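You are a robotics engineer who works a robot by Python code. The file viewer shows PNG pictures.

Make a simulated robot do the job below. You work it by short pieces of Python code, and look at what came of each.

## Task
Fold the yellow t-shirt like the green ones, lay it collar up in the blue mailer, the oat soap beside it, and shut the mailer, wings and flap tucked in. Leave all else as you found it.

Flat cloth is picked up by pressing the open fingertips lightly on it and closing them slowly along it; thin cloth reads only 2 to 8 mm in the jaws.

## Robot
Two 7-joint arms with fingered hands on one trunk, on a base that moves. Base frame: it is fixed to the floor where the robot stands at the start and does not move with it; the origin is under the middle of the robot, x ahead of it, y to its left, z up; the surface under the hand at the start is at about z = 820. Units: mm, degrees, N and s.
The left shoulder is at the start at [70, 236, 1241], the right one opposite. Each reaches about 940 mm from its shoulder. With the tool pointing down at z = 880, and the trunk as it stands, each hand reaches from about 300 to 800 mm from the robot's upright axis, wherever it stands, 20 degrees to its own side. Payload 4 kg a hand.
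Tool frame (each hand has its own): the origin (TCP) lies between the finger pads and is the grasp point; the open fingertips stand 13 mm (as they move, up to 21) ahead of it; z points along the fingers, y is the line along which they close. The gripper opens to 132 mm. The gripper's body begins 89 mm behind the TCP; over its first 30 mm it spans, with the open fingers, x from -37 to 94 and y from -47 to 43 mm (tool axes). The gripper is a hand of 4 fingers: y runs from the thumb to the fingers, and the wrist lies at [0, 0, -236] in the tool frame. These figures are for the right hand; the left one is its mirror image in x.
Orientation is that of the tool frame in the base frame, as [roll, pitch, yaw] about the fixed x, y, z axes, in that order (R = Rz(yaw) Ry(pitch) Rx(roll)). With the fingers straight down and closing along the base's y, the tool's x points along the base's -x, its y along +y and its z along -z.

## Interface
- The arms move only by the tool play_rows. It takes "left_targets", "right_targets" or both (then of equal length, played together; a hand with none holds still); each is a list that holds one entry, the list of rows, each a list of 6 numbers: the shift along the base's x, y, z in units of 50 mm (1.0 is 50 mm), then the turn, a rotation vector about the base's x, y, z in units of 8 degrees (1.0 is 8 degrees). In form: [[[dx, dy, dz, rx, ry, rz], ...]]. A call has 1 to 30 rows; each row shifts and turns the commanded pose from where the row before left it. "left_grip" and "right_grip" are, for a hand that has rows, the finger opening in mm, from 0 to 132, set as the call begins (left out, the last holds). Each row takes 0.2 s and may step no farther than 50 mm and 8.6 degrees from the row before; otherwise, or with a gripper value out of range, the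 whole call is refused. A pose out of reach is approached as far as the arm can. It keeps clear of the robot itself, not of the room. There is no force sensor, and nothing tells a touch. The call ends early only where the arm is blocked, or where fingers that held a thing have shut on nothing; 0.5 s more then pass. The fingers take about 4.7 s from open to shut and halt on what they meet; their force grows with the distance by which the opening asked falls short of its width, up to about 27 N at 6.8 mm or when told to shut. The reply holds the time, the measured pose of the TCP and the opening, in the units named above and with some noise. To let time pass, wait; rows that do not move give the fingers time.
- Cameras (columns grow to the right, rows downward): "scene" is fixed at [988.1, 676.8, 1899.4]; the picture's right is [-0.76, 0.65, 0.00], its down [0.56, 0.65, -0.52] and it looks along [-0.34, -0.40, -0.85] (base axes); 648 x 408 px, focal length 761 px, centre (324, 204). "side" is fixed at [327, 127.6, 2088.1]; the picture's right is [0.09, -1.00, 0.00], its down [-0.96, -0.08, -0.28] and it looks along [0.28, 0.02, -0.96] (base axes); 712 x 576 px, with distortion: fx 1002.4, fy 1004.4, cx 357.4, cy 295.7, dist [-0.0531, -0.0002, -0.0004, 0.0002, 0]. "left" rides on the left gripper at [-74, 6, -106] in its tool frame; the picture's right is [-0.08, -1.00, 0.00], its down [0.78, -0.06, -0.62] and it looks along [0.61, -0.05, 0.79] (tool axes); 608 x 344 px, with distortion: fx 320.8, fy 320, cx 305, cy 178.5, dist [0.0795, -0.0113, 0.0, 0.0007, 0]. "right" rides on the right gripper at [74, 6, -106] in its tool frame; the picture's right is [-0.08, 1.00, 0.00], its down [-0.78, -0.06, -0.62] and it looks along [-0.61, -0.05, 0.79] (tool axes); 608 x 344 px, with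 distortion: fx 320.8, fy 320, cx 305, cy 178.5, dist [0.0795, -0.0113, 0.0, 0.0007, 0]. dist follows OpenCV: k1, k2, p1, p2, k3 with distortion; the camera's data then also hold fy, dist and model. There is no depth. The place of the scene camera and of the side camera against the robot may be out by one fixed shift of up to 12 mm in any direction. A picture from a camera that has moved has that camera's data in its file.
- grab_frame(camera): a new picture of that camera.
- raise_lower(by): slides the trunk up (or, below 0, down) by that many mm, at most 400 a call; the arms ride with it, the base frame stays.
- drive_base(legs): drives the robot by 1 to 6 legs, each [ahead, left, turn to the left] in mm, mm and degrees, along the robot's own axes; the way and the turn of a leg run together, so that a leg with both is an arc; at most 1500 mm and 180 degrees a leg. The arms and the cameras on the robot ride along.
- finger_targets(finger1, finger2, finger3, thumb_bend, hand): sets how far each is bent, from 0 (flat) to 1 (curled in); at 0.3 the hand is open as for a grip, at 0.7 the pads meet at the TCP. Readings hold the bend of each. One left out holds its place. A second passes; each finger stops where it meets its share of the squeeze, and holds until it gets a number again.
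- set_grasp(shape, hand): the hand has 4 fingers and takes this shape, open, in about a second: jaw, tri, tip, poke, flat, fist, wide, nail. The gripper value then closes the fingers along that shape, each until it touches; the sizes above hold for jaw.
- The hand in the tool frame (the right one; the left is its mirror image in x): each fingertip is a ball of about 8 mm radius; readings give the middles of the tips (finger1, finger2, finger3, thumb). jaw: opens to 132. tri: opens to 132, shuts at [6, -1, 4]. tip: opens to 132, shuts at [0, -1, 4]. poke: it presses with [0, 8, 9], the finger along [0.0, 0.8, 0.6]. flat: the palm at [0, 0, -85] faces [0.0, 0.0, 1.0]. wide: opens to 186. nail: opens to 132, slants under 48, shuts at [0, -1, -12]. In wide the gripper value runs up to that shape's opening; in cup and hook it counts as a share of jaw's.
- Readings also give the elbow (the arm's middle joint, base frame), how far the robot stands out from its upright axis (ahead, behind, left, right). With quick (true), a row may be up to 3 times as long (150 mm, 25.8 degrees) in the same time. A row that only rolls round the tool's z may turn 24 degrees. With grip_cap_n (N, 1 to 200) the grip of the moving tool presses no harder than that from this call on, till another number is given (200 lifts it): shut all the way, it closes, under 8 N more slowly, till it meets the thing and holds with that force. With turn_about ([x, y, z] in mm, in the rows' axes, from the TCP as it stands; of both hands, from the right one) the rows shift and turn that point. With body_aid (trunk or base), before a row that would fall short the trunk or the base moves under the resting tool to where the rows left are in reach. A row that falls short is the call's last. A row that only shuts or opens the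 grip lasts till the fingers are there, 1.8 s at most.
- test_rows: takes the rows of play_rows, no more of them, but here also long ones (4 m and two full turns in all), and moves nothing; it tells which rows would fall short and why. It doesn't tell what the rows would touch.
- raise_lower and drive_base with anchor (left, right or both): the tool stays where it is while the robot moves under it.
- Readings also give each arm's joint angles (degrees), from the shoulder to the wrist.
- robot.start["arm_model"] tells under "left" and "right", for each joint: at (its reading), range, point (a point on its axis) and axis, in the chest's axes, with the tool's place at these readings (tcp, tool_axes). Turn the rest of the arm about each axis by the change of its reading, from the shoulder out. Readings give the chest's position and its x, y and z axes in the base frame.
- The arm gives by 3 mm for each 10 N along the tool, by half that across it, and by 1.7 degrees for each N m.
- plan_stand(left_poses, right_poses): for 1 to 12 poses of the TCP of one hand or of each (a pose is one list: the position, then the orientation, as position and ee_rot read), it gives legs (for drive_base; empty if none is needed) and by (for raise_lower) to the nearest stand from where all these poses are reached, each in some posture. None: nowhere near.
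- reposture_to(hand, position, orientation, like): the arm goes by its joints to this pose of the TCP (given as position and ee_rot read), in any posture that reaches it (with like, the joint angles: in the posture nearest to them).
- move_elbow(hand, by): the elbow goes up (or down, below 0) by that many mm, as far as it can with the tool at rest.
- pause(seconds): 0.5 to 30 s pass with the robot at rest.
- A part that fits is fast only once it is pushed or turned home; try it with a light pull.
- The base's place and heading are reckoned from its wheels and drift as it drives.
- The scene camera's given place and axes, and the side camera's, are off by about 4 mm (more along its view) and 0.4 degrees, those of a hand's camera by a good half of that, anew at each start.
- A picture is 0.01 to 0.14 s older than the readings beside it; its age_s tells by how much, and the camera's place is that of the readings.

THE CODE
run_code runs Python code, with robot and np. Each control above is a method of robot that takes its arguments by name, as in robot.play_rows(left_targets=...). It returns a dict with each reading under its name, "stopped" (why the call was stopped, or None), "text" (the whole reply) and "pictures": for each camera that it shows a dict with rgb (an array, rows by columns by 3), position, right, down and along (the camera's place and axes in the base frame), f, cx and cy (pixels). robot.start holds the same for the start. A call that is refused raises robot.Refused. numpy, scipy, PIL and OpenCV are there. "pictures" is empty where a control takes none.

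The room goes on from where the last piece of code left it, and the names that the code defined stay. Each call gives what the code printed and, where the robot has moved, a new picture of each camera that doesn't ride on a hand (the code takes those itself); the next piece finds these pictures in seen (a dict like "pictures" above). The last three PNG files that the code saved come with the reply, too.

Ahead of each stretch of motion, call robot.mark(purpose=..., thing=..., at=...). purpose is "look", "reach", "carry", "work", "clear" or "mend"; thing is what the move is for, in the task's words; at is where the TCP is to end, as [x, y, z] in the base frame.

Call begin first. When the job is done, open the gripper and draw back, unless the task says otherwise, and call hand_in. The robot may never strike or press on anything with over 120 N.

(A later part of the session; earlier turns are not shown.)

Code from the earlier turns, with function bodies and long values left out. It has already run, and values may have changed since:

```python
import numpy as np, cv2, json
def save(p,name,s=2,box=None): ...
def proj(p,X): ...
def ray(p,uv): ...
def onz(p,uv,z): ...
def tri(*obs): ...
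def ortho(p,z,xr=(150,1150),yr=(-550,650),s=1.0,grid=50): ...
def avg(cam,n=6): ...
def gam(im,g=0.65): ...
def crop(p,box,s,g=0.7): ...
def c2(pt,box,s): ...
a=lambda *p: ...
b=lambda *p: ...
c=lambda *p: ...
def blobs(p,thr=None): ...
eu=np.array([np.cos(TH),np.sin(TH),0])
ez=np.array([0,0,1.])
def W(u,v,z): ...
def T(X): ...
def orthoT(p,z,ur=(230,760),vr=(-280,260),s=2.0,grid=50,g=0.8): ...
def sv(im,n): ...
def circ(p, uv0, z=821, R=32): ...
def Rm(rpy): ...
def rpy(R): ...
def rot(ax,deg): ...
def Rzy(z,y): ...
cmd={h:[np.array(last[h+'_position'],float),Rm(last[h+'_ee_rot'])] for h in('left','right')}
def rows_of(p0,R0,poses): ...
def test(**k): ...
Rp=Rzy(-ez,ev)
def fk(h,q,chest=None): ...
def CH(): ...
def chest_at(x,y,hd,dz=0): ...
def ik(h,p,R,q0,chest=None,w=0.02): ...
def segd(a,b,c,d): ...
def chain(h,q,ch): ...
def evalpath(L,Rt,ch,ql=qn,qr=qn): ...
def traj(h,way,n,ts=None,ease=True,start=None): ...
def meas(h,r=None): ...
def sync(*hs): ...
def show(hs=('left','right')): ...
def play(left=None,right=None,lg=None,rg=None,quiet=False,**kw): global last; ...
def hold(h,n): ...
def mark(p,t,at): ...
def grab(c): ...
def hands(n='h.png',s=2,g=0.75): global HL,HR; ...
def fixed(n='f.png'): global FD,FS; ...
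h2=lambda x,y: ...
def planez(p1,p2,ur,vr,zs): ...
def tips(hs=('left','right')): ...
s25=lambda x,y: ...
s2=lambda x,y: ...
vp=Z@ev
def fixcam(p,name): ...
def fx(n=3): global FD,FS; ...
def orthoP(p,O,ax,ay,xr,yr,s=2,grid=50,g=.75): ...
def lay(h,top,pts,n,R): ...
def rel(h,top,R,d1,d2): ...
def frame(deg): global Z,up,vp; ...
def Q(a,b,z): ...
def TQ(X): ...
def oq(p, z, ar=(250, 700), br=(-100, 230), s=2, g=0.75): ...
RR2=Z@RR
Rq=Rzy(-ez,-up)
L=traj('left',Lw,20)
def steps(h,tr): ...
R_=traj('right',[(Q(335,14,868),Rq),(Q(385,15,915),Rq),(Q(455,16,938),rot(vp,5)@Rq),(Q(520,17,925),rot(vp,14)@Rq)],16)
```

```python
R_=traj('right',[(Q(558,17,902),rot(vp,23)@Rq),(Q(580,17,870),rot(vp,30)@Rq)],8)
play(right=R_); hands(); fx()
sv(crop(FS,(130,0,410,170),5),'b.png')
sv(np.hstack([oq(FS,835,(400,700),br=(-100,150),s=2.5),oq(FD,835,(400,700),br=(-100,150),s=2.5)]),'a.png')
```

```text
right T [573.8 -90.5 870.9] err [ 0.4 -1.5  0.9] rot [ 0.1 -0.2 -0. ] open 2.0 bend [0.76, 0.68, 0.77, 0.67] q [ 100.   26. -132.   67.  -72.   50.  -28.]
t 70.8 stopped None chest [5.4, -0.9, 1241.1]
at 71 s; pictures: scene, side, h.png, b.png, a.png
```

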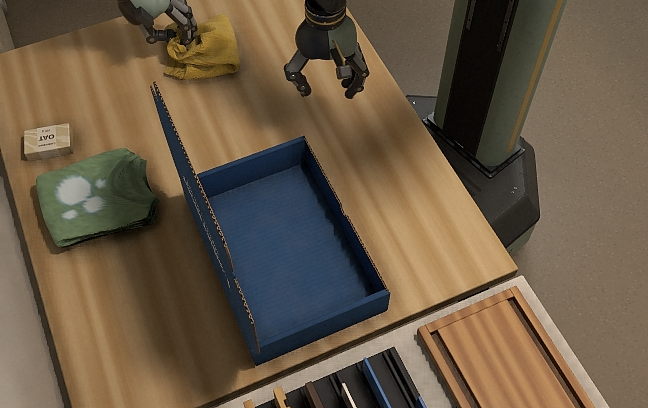

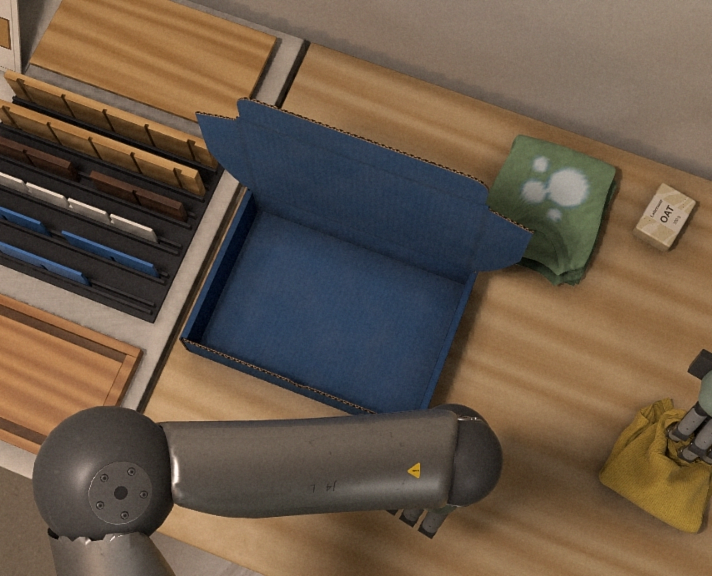

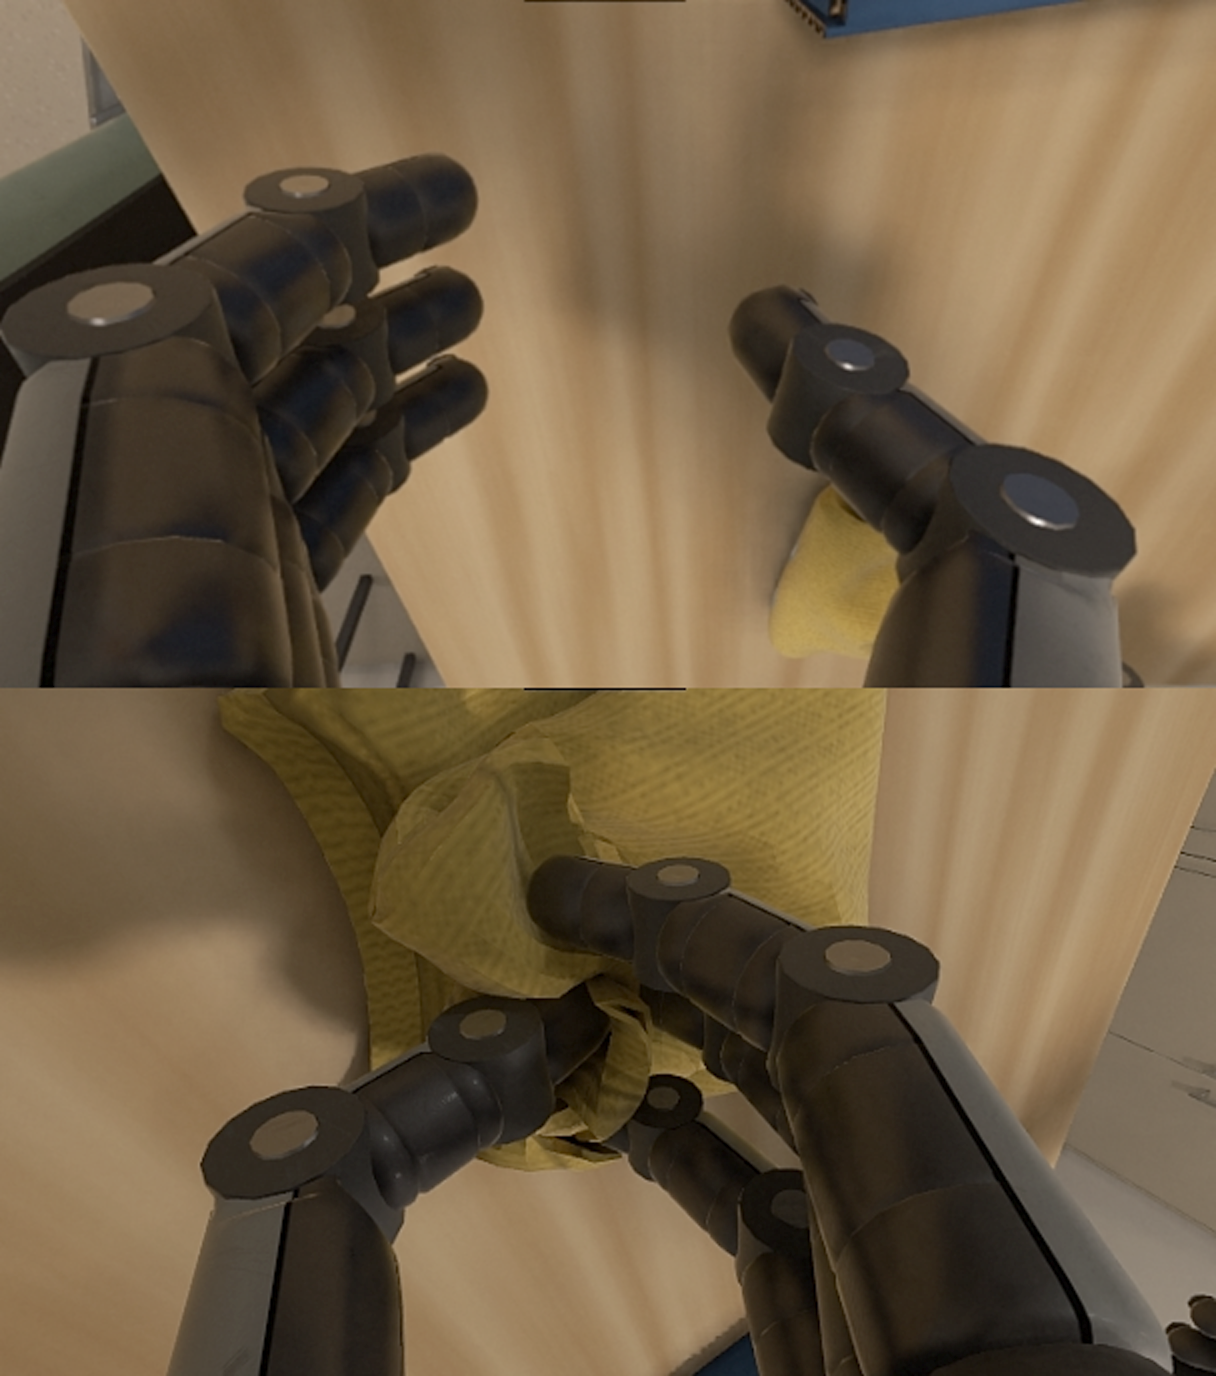

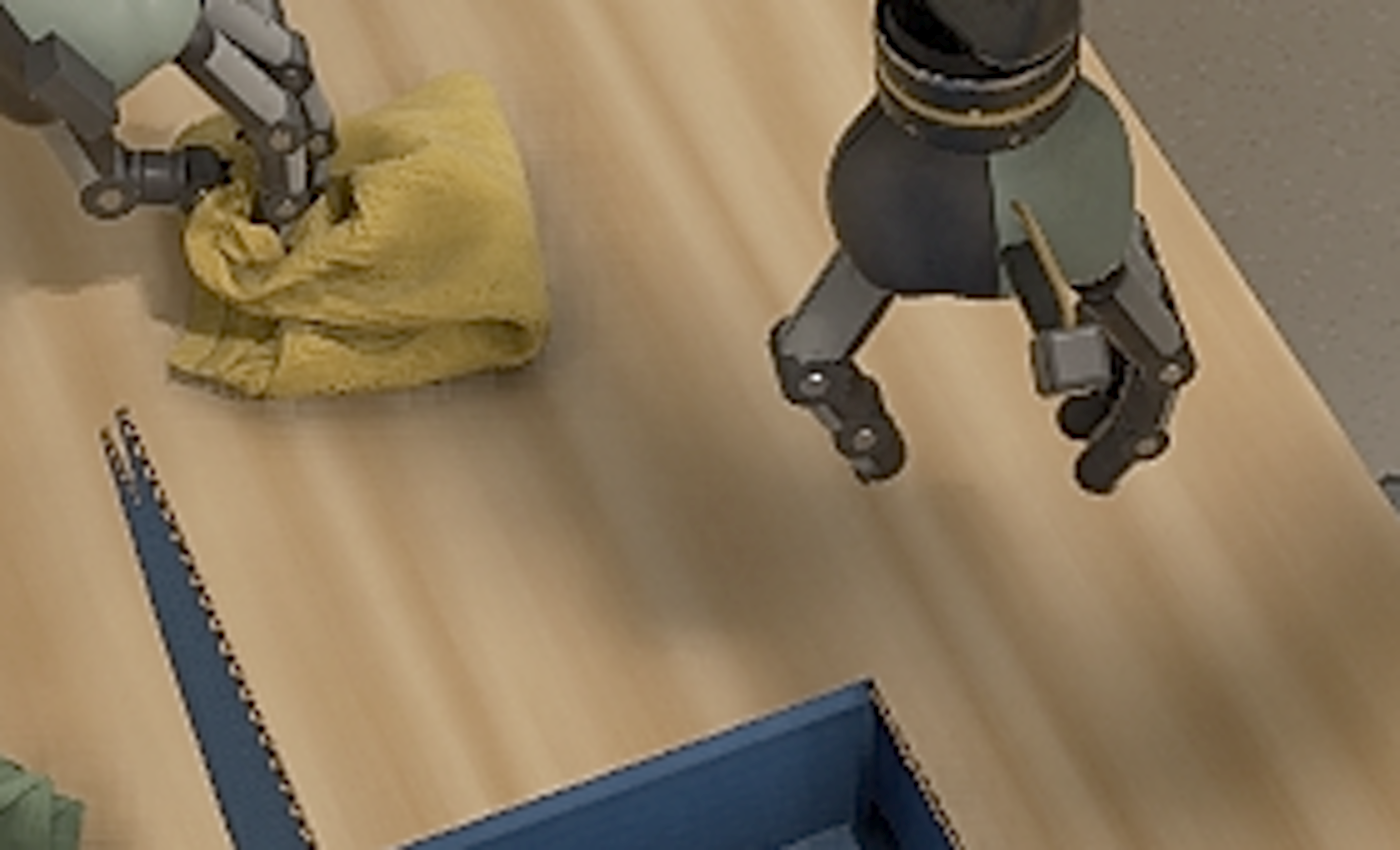

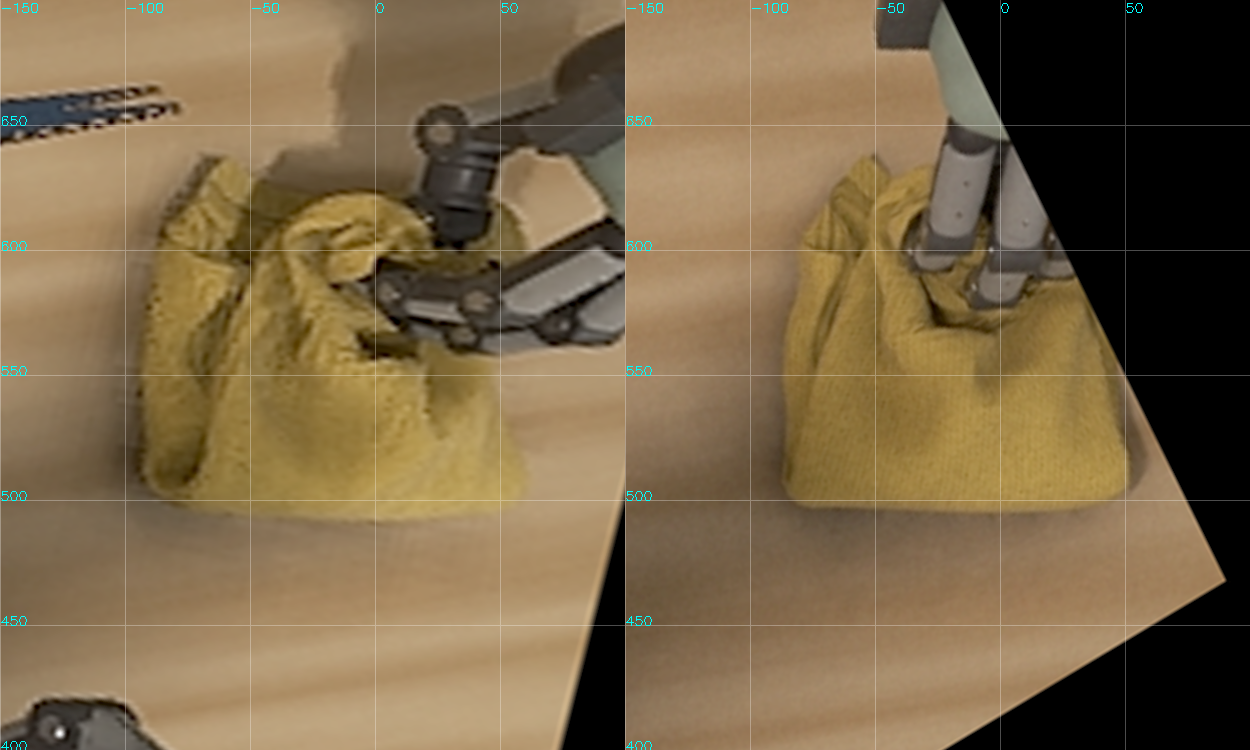

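```python
R_=traj('right',[(Q(556,17,880),rot(vp,32)@Rq),(Q(534,17,876),rot(vp,34)@Rq)],7)
play(right=R_); hands(); fx()
sv(crop(FS,(130,0,410,170),5),'b.png')
sv(np.hstack([oq(FS,835,(400,700),br=(-100,150),s=2.5),oq(FD,835,(400,700),br=(-100,150),s=2.5)]),'a.png')
```

```text
right T [528.2 -82.2 877.6] err [ 0.1 -1.6  1.6] rot [0.  0.1 0.1] open 0.6 bend [0.76, 0.68, 0.77, 0.68] q [ 101.   30. -129.   76.  -71.   49.  -22.]
t 72.7 stopped None chest [5.2, -0.9, 1241.9]
at 74 s; pictures: scene, side, h.png, b.png, a.png
```

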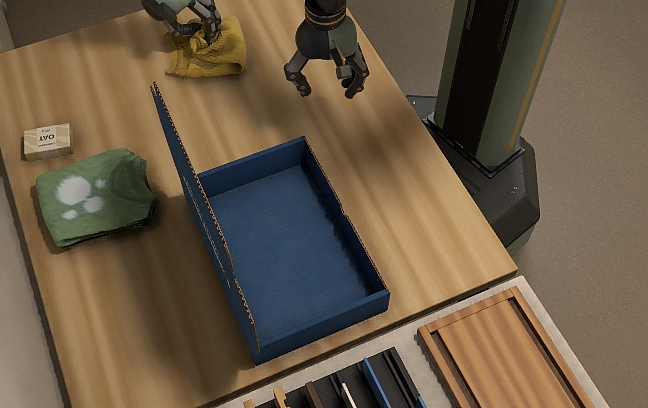

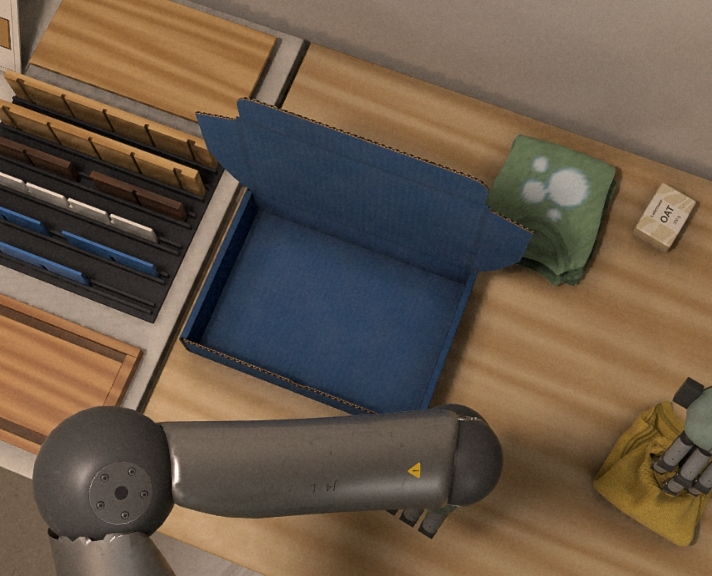

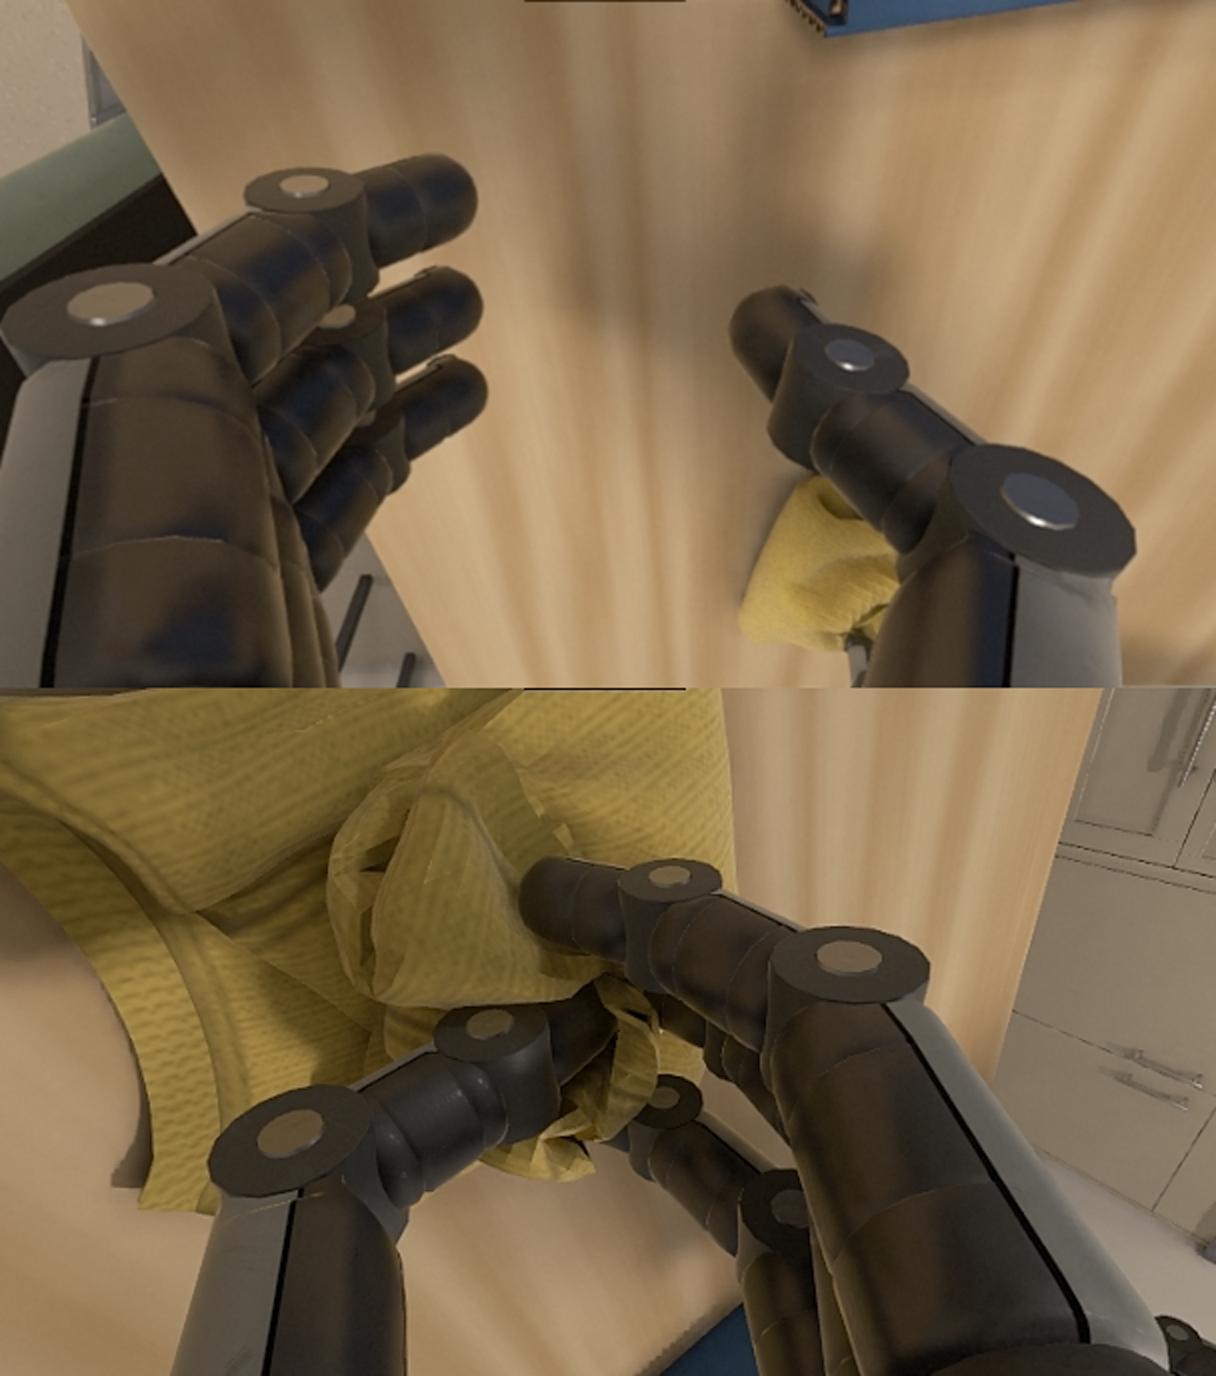

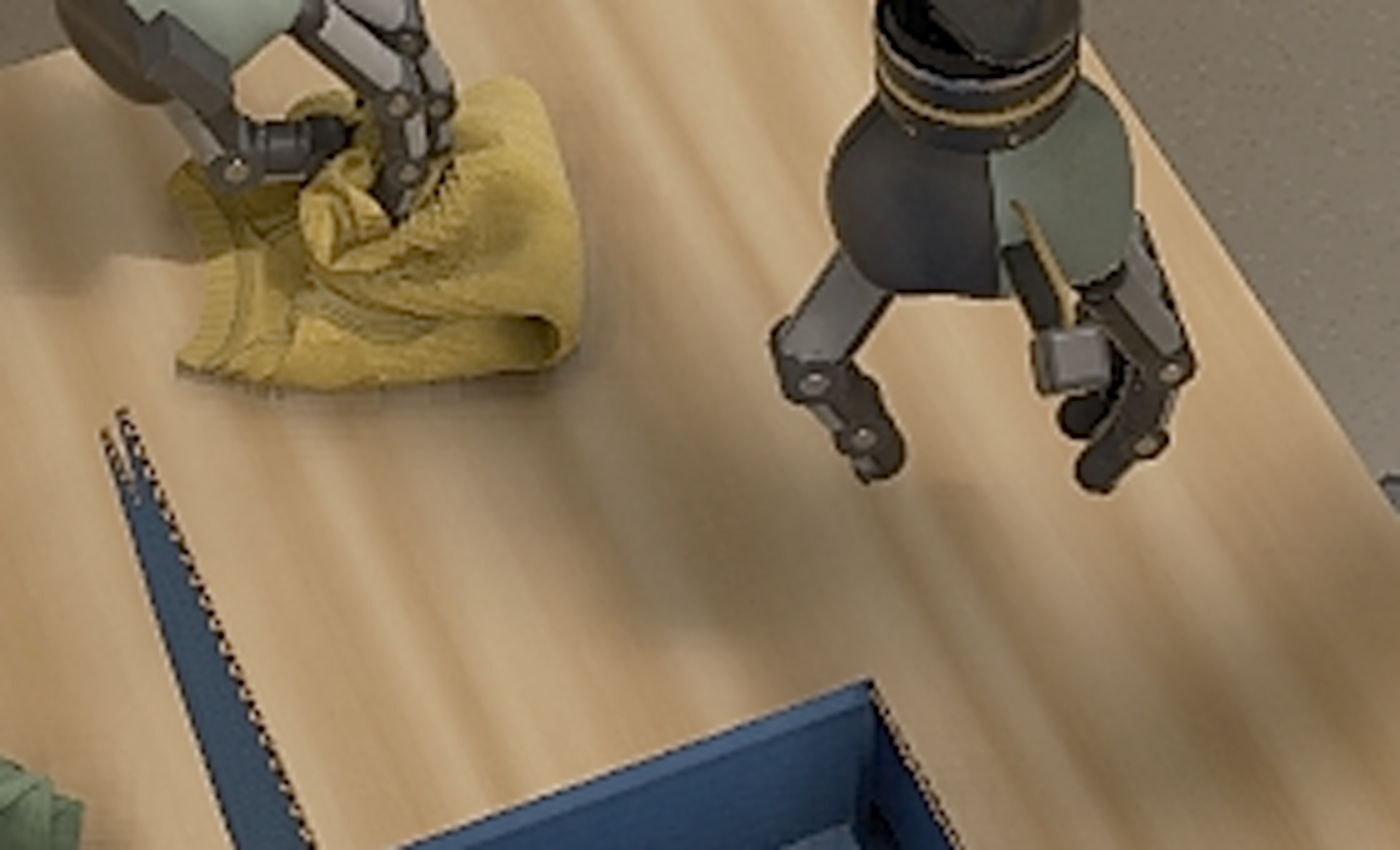

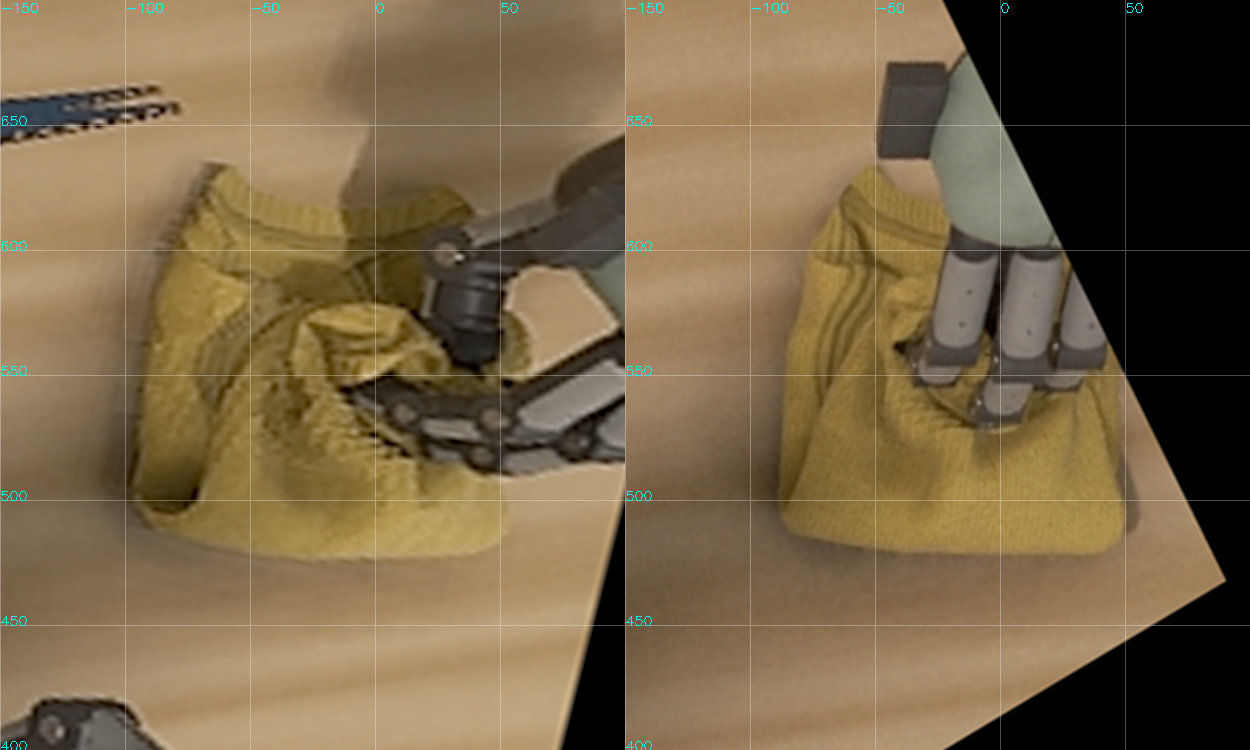

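```python
Rt34=rot(vp,34)@Rq
R_=traj('right',[(Q(530,17,877),Rt34),(Q(560,17,882),Rt34),(Q(605,15,890),rot(vp,28)@Rq),(Q(625,0,935),rot(vp,12)@Rq)],18,ts=[.22,.5,.75,1],ease=False)
r=test(right=R_)
if 'every row' in r['text']:
    mark('clear','yellow t-shirt',R_[-1][0])
    play(right=R_,rg=45); hands(); fx()
    sv(crop(FS,(130,0,410,170),5),'b.png')
    sv(np.hstack([oq(FS,835,(400,700),br=(-100,150),s=2.5),oq(FD,835,(400,700),br=(-100,150),s=2.5)]),'a.png')
```

```text
every row is in reach
right fingertips at the last pose, as now bent (base frame): [[554.0, -304.0, 933.0], [548.0, -276.0, 931.0], [576.0, -264.0, 933.0], [565.0, -284.0, 934.0]]
right T [ 614.3 -115.7  936.7] err [-0.3 -1.8  1.7] rot [0.3 0.1 0.1] open 44.7 bend [0.56, 0.56, 0.56, 0.57] q [ 112.   35. -129.   83.  -70.   32.  -20.]
t 78.1 stopped None chest [4.5, -1.0, 1242.1]
at 78 s; pictures: scene, side, h.png, b.png, a.png
```

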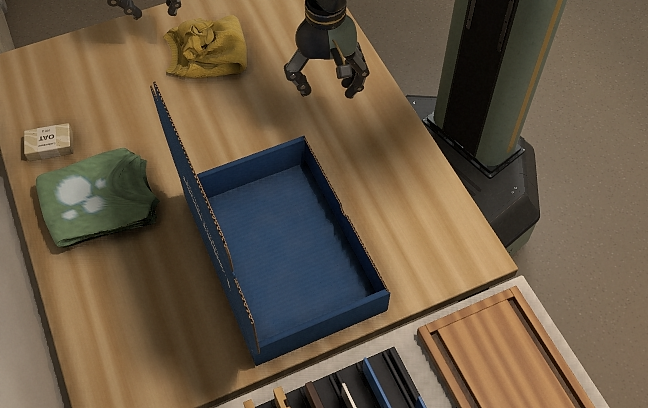

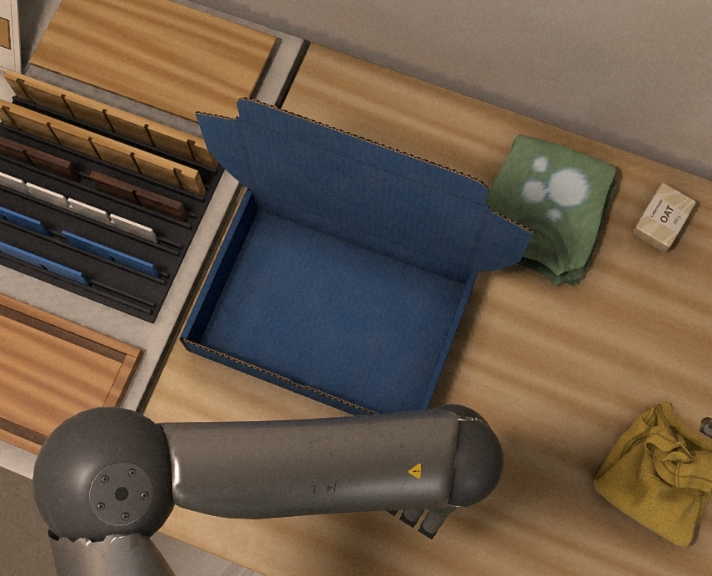

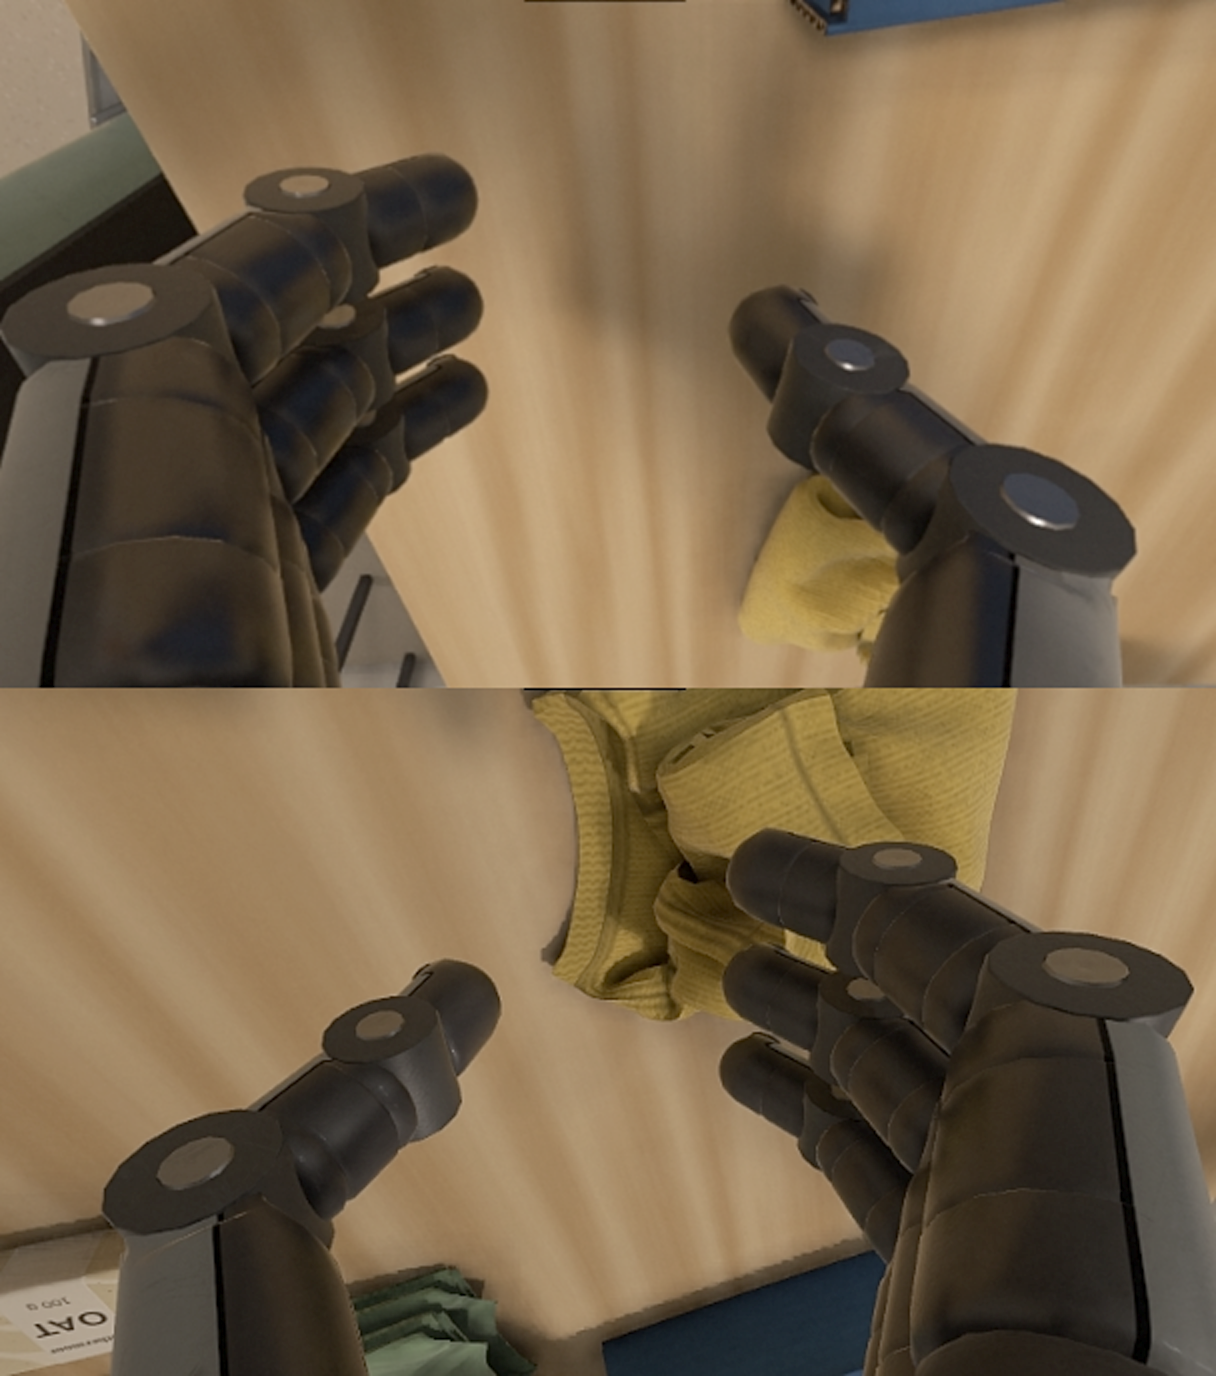

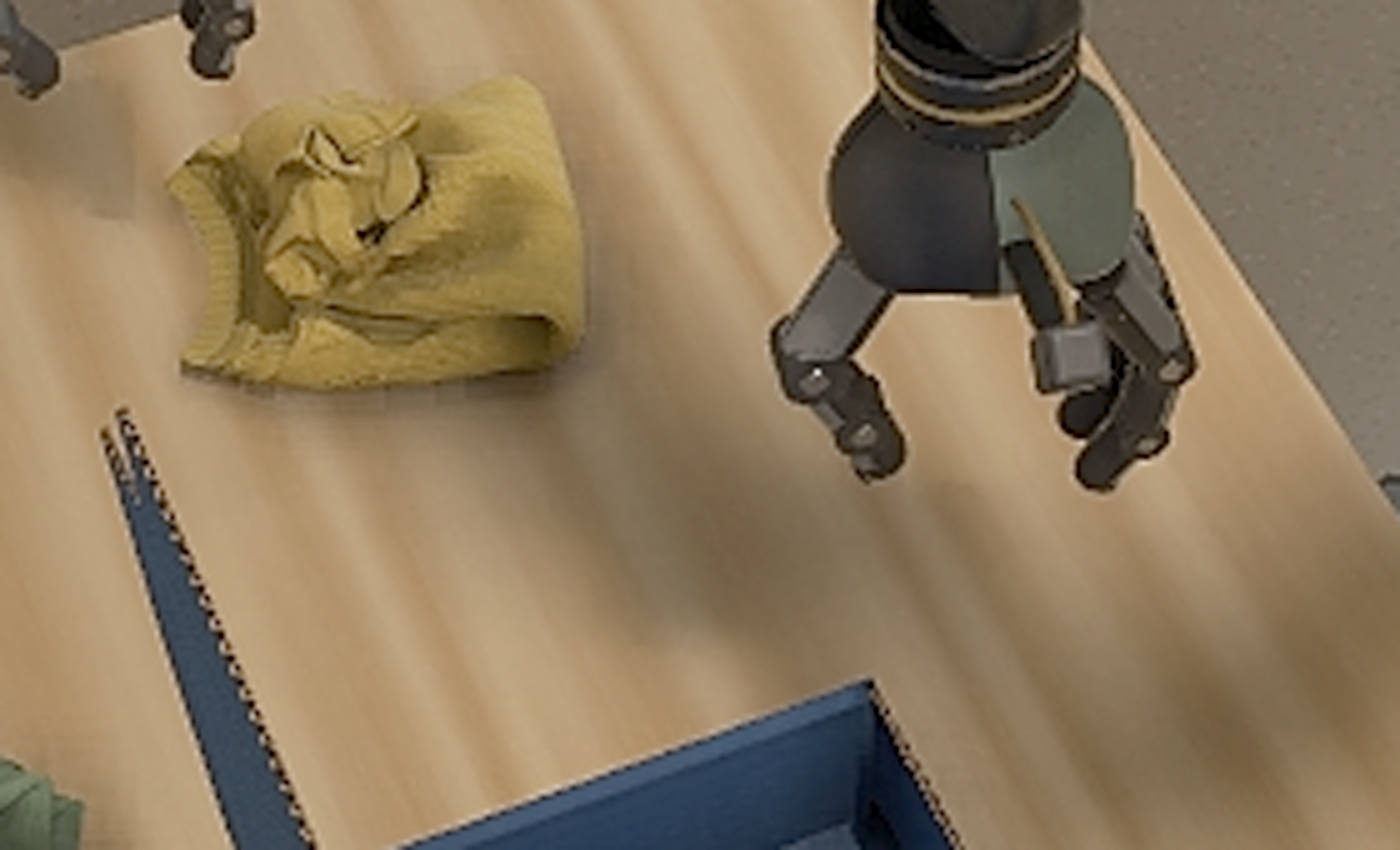

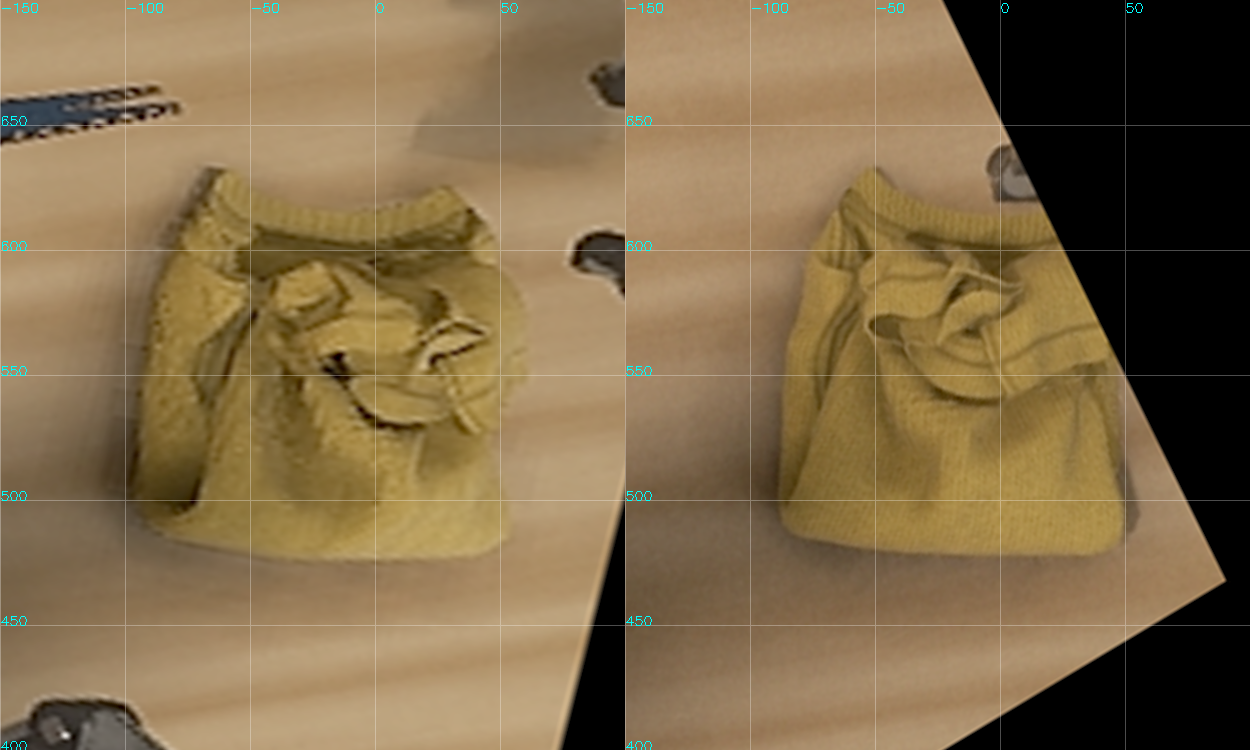

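```python
Rf=rot(vp,-6)@Rq
print('thumb z',(Rf@np.array([0,-31,4]))[2],'finger z',(Rf@np.array([0,31,5]))[2])
L=traj('left',[(Q(455,120,925),rot(vp,-3)@Rq),(Q(498,20,884),Rf)],16); R_=traj('right',[(W(620,-200,955),rot(vp,4)@Rq),(W(630,-270,960),Rq)],16)
r=test(left=L+[(Q(498,20,836),Rf),(Q(490,30,1000),Rq),(W(545,250,1090),rot(ez,-45)@Rq),(W(582,490,1050),Rp),(W(582,350,855),rot(eu,30)@Rp)],right=R_+[R_[-1]]*5)
print(T((rot(eu,30)@Rp)[:,2]))
if 'every row' in r['text']:
    mark('reach','yellow t-shirt',Q(498,20,836))
    play(left=L,right=R_,lg=46,rg=100); tips(); hands(); fx()
    sv(np.hstack([oq(FS,835,(400,700),br=(-100,150),s=2.5),oq(HL,838,(400,700),br=(-100,150),s=2.5)]),'a.png')
```

```text
thumb z -0.7377052201758345 finger z -8.212991838138624
every row is in reach
left fingertips at the last pose, as now bent (base frame): [[687.0, 199.0, 867.0], [665.0, 206.0, 867.0], [643.0, 212.0, 867.0], [648.0, 149.0, 835.0]]
right fingertips at the last pose, as now bent (base frame): [[492.0, -442.0, 956.0], [503.0, -421.0, 956.0], [513.0, -401.0, 956.0], [559.0, -449.0, 957.0]]
[-0.         0.5       -0.8660254]
left T [493.9 -72.2 883.1] err [ 0.6 -1.1 -0.9] rot [-0.1  0.2 -0. ] open 46.1 bend [0.56, 0.56, 0.56, 0.56] q [ 104.  -23. -116.   75.  -61.   15.  -16.]
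right T [ 630.  -272.9  960.6] err [ 0.  -2.9  0.6] rot [0.1 0.3 0.2] open 100.0 bend [0.4, 0.4, 0.4, 0.4] q [ 123.   56. -134.   93.  -74.   17.  -32.]
t 81.9 stopped None chest [4.5, -3.0, 1241.1]
left [[-22.9, 30.3, 6.0], [0.2, 30.4, 5.3], [23.4, 30.9, 4.9], [0.4, -33.1, 4.1]]
right [[23.5, 58.0, 6.2], [0.5, 57.6, 5.6], [-23.1, 57.4, 4.5], [-0.1, -59.1, 3.8]]
at 82 s; pictures: scene, side, h.png, a.png
```

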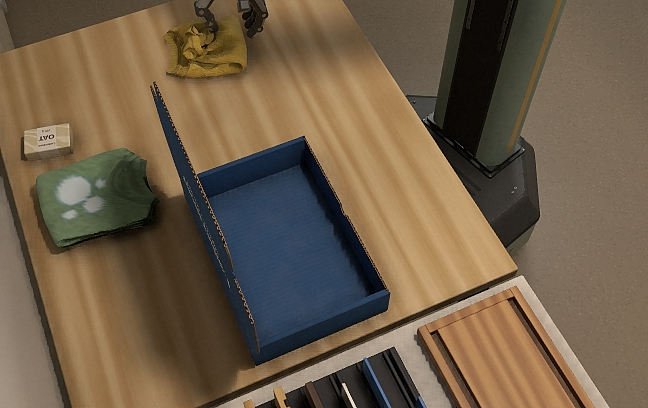

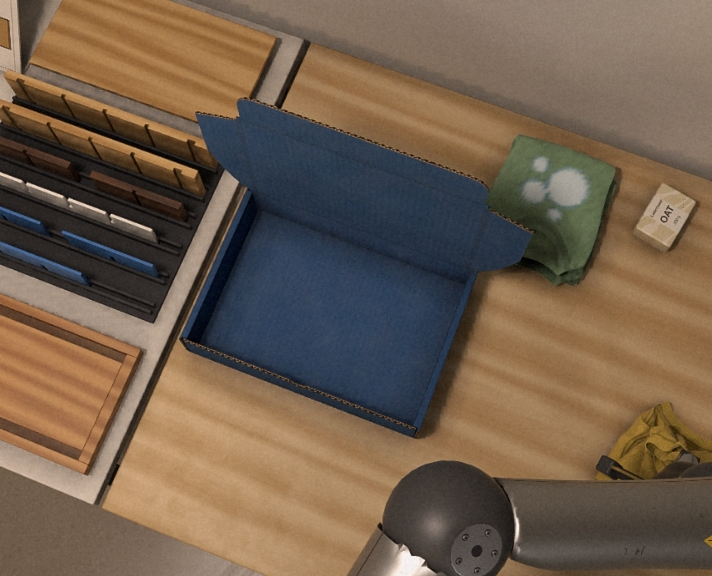

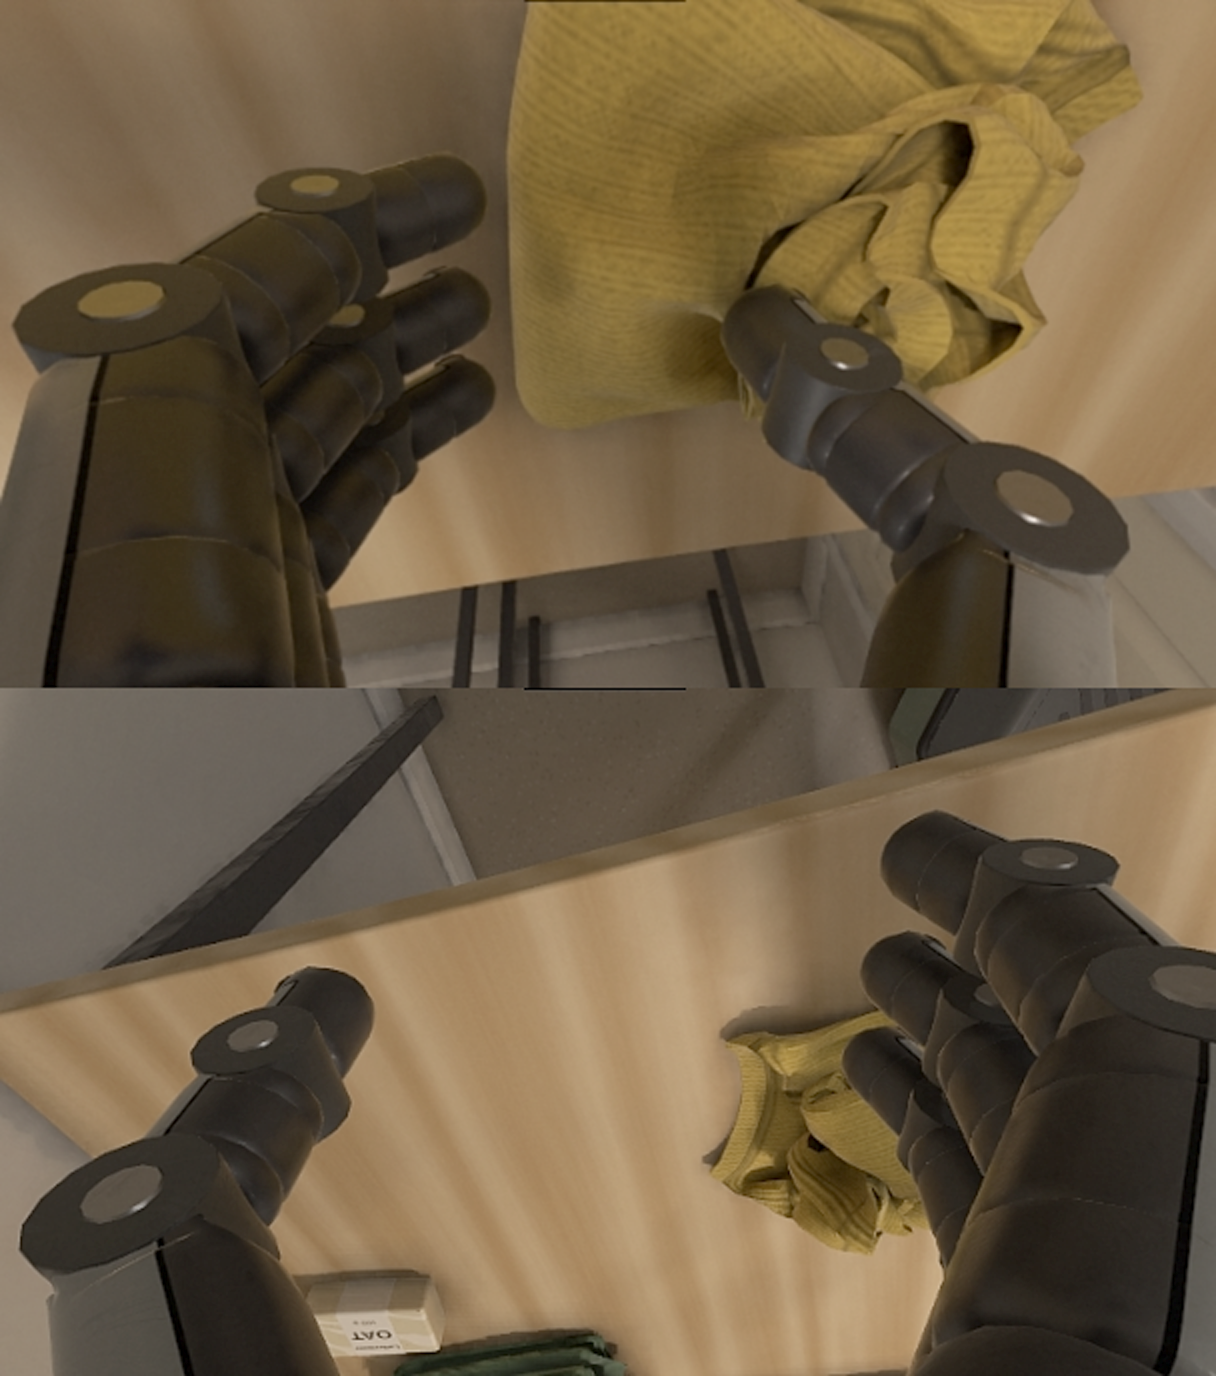

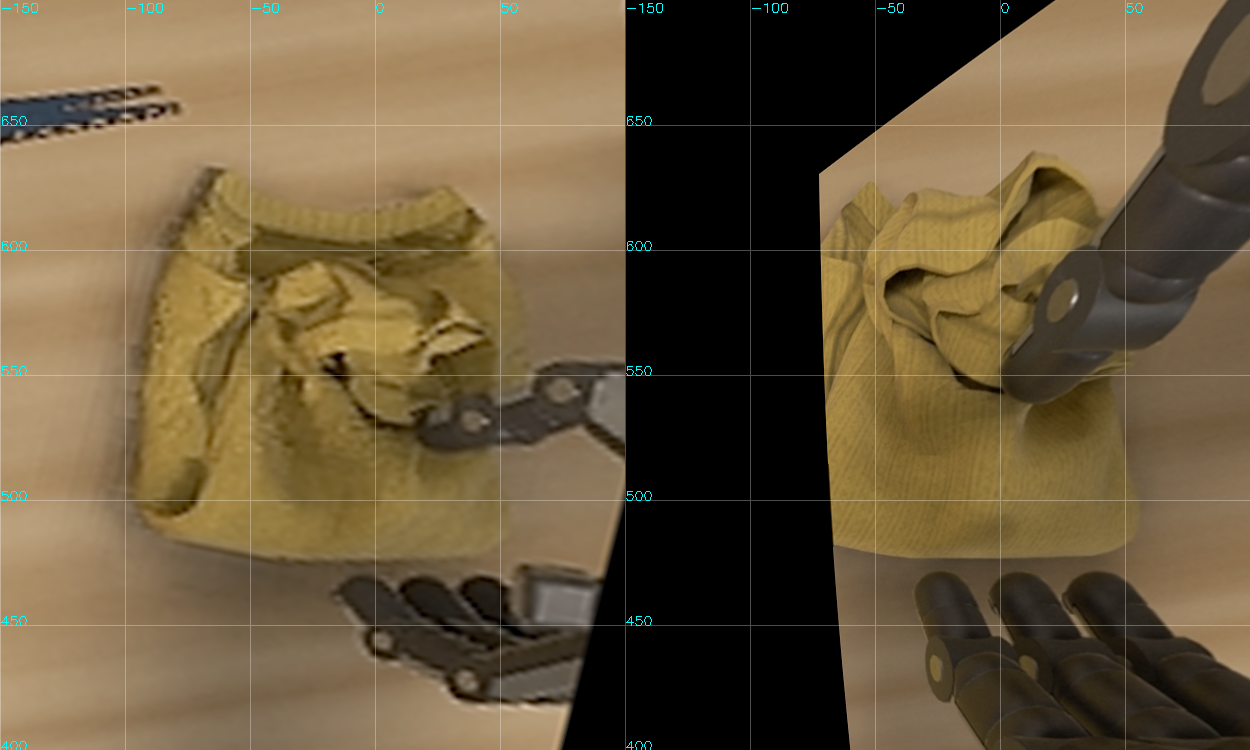

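```python
play(left=traj('left',[(Q(493,21,860),Rf),(Q(494,21,835.5),Rf)],7)); tips(['left'])
play(left=traj('left',[(Q(499,21,834),rot(vp,-5)@Rq)],6,ease=False)+[(Q(499,21,834),rot(vp,-5)@Rq)]*3,lg=5); tips(['left']); hands(); fx()
sv(crop(FS,(130,0,410,170),5),'b.png')
```

```text
left T [490.9 -70.3 837.2] err [ 1.3 -0.9  1.7] rot [-0.2 -0.1  0.1] open 46.4 bend [0.56, 0.56, 0.56, 0.56] q [  96.  -23. -116.   72.  -62.    8.  -19.]
t 83.6 stopped None chest [3.9, -2.8, 1241.2]
left [[-22.9, 30.3, 6.0], [0.2, 30.4, 5.3], [23.4, 30.9, 4.9], [0.3, -31.8, 2.7]]
left T [495.9 -71.  836.3] err [ 1.4 -0.7  2.3] rot [-0.1  0.   0.2] open 14.2 bend [0.72, 0.68, 0.71, 0.66] q [  93.  -23. -113.   68.  -66.    7.  -24.]
t 86.0 stopped None chest [4.0, -2.9, 1241.0]
left [[-22.8, 6.0, 2.0], [-0.2, 12.0, 4.2], [23.5, 7.0, 2.4], [0.1, -12.0, -0.1]]
at 87 s; pictures: scene, side, h.png, b.png
```

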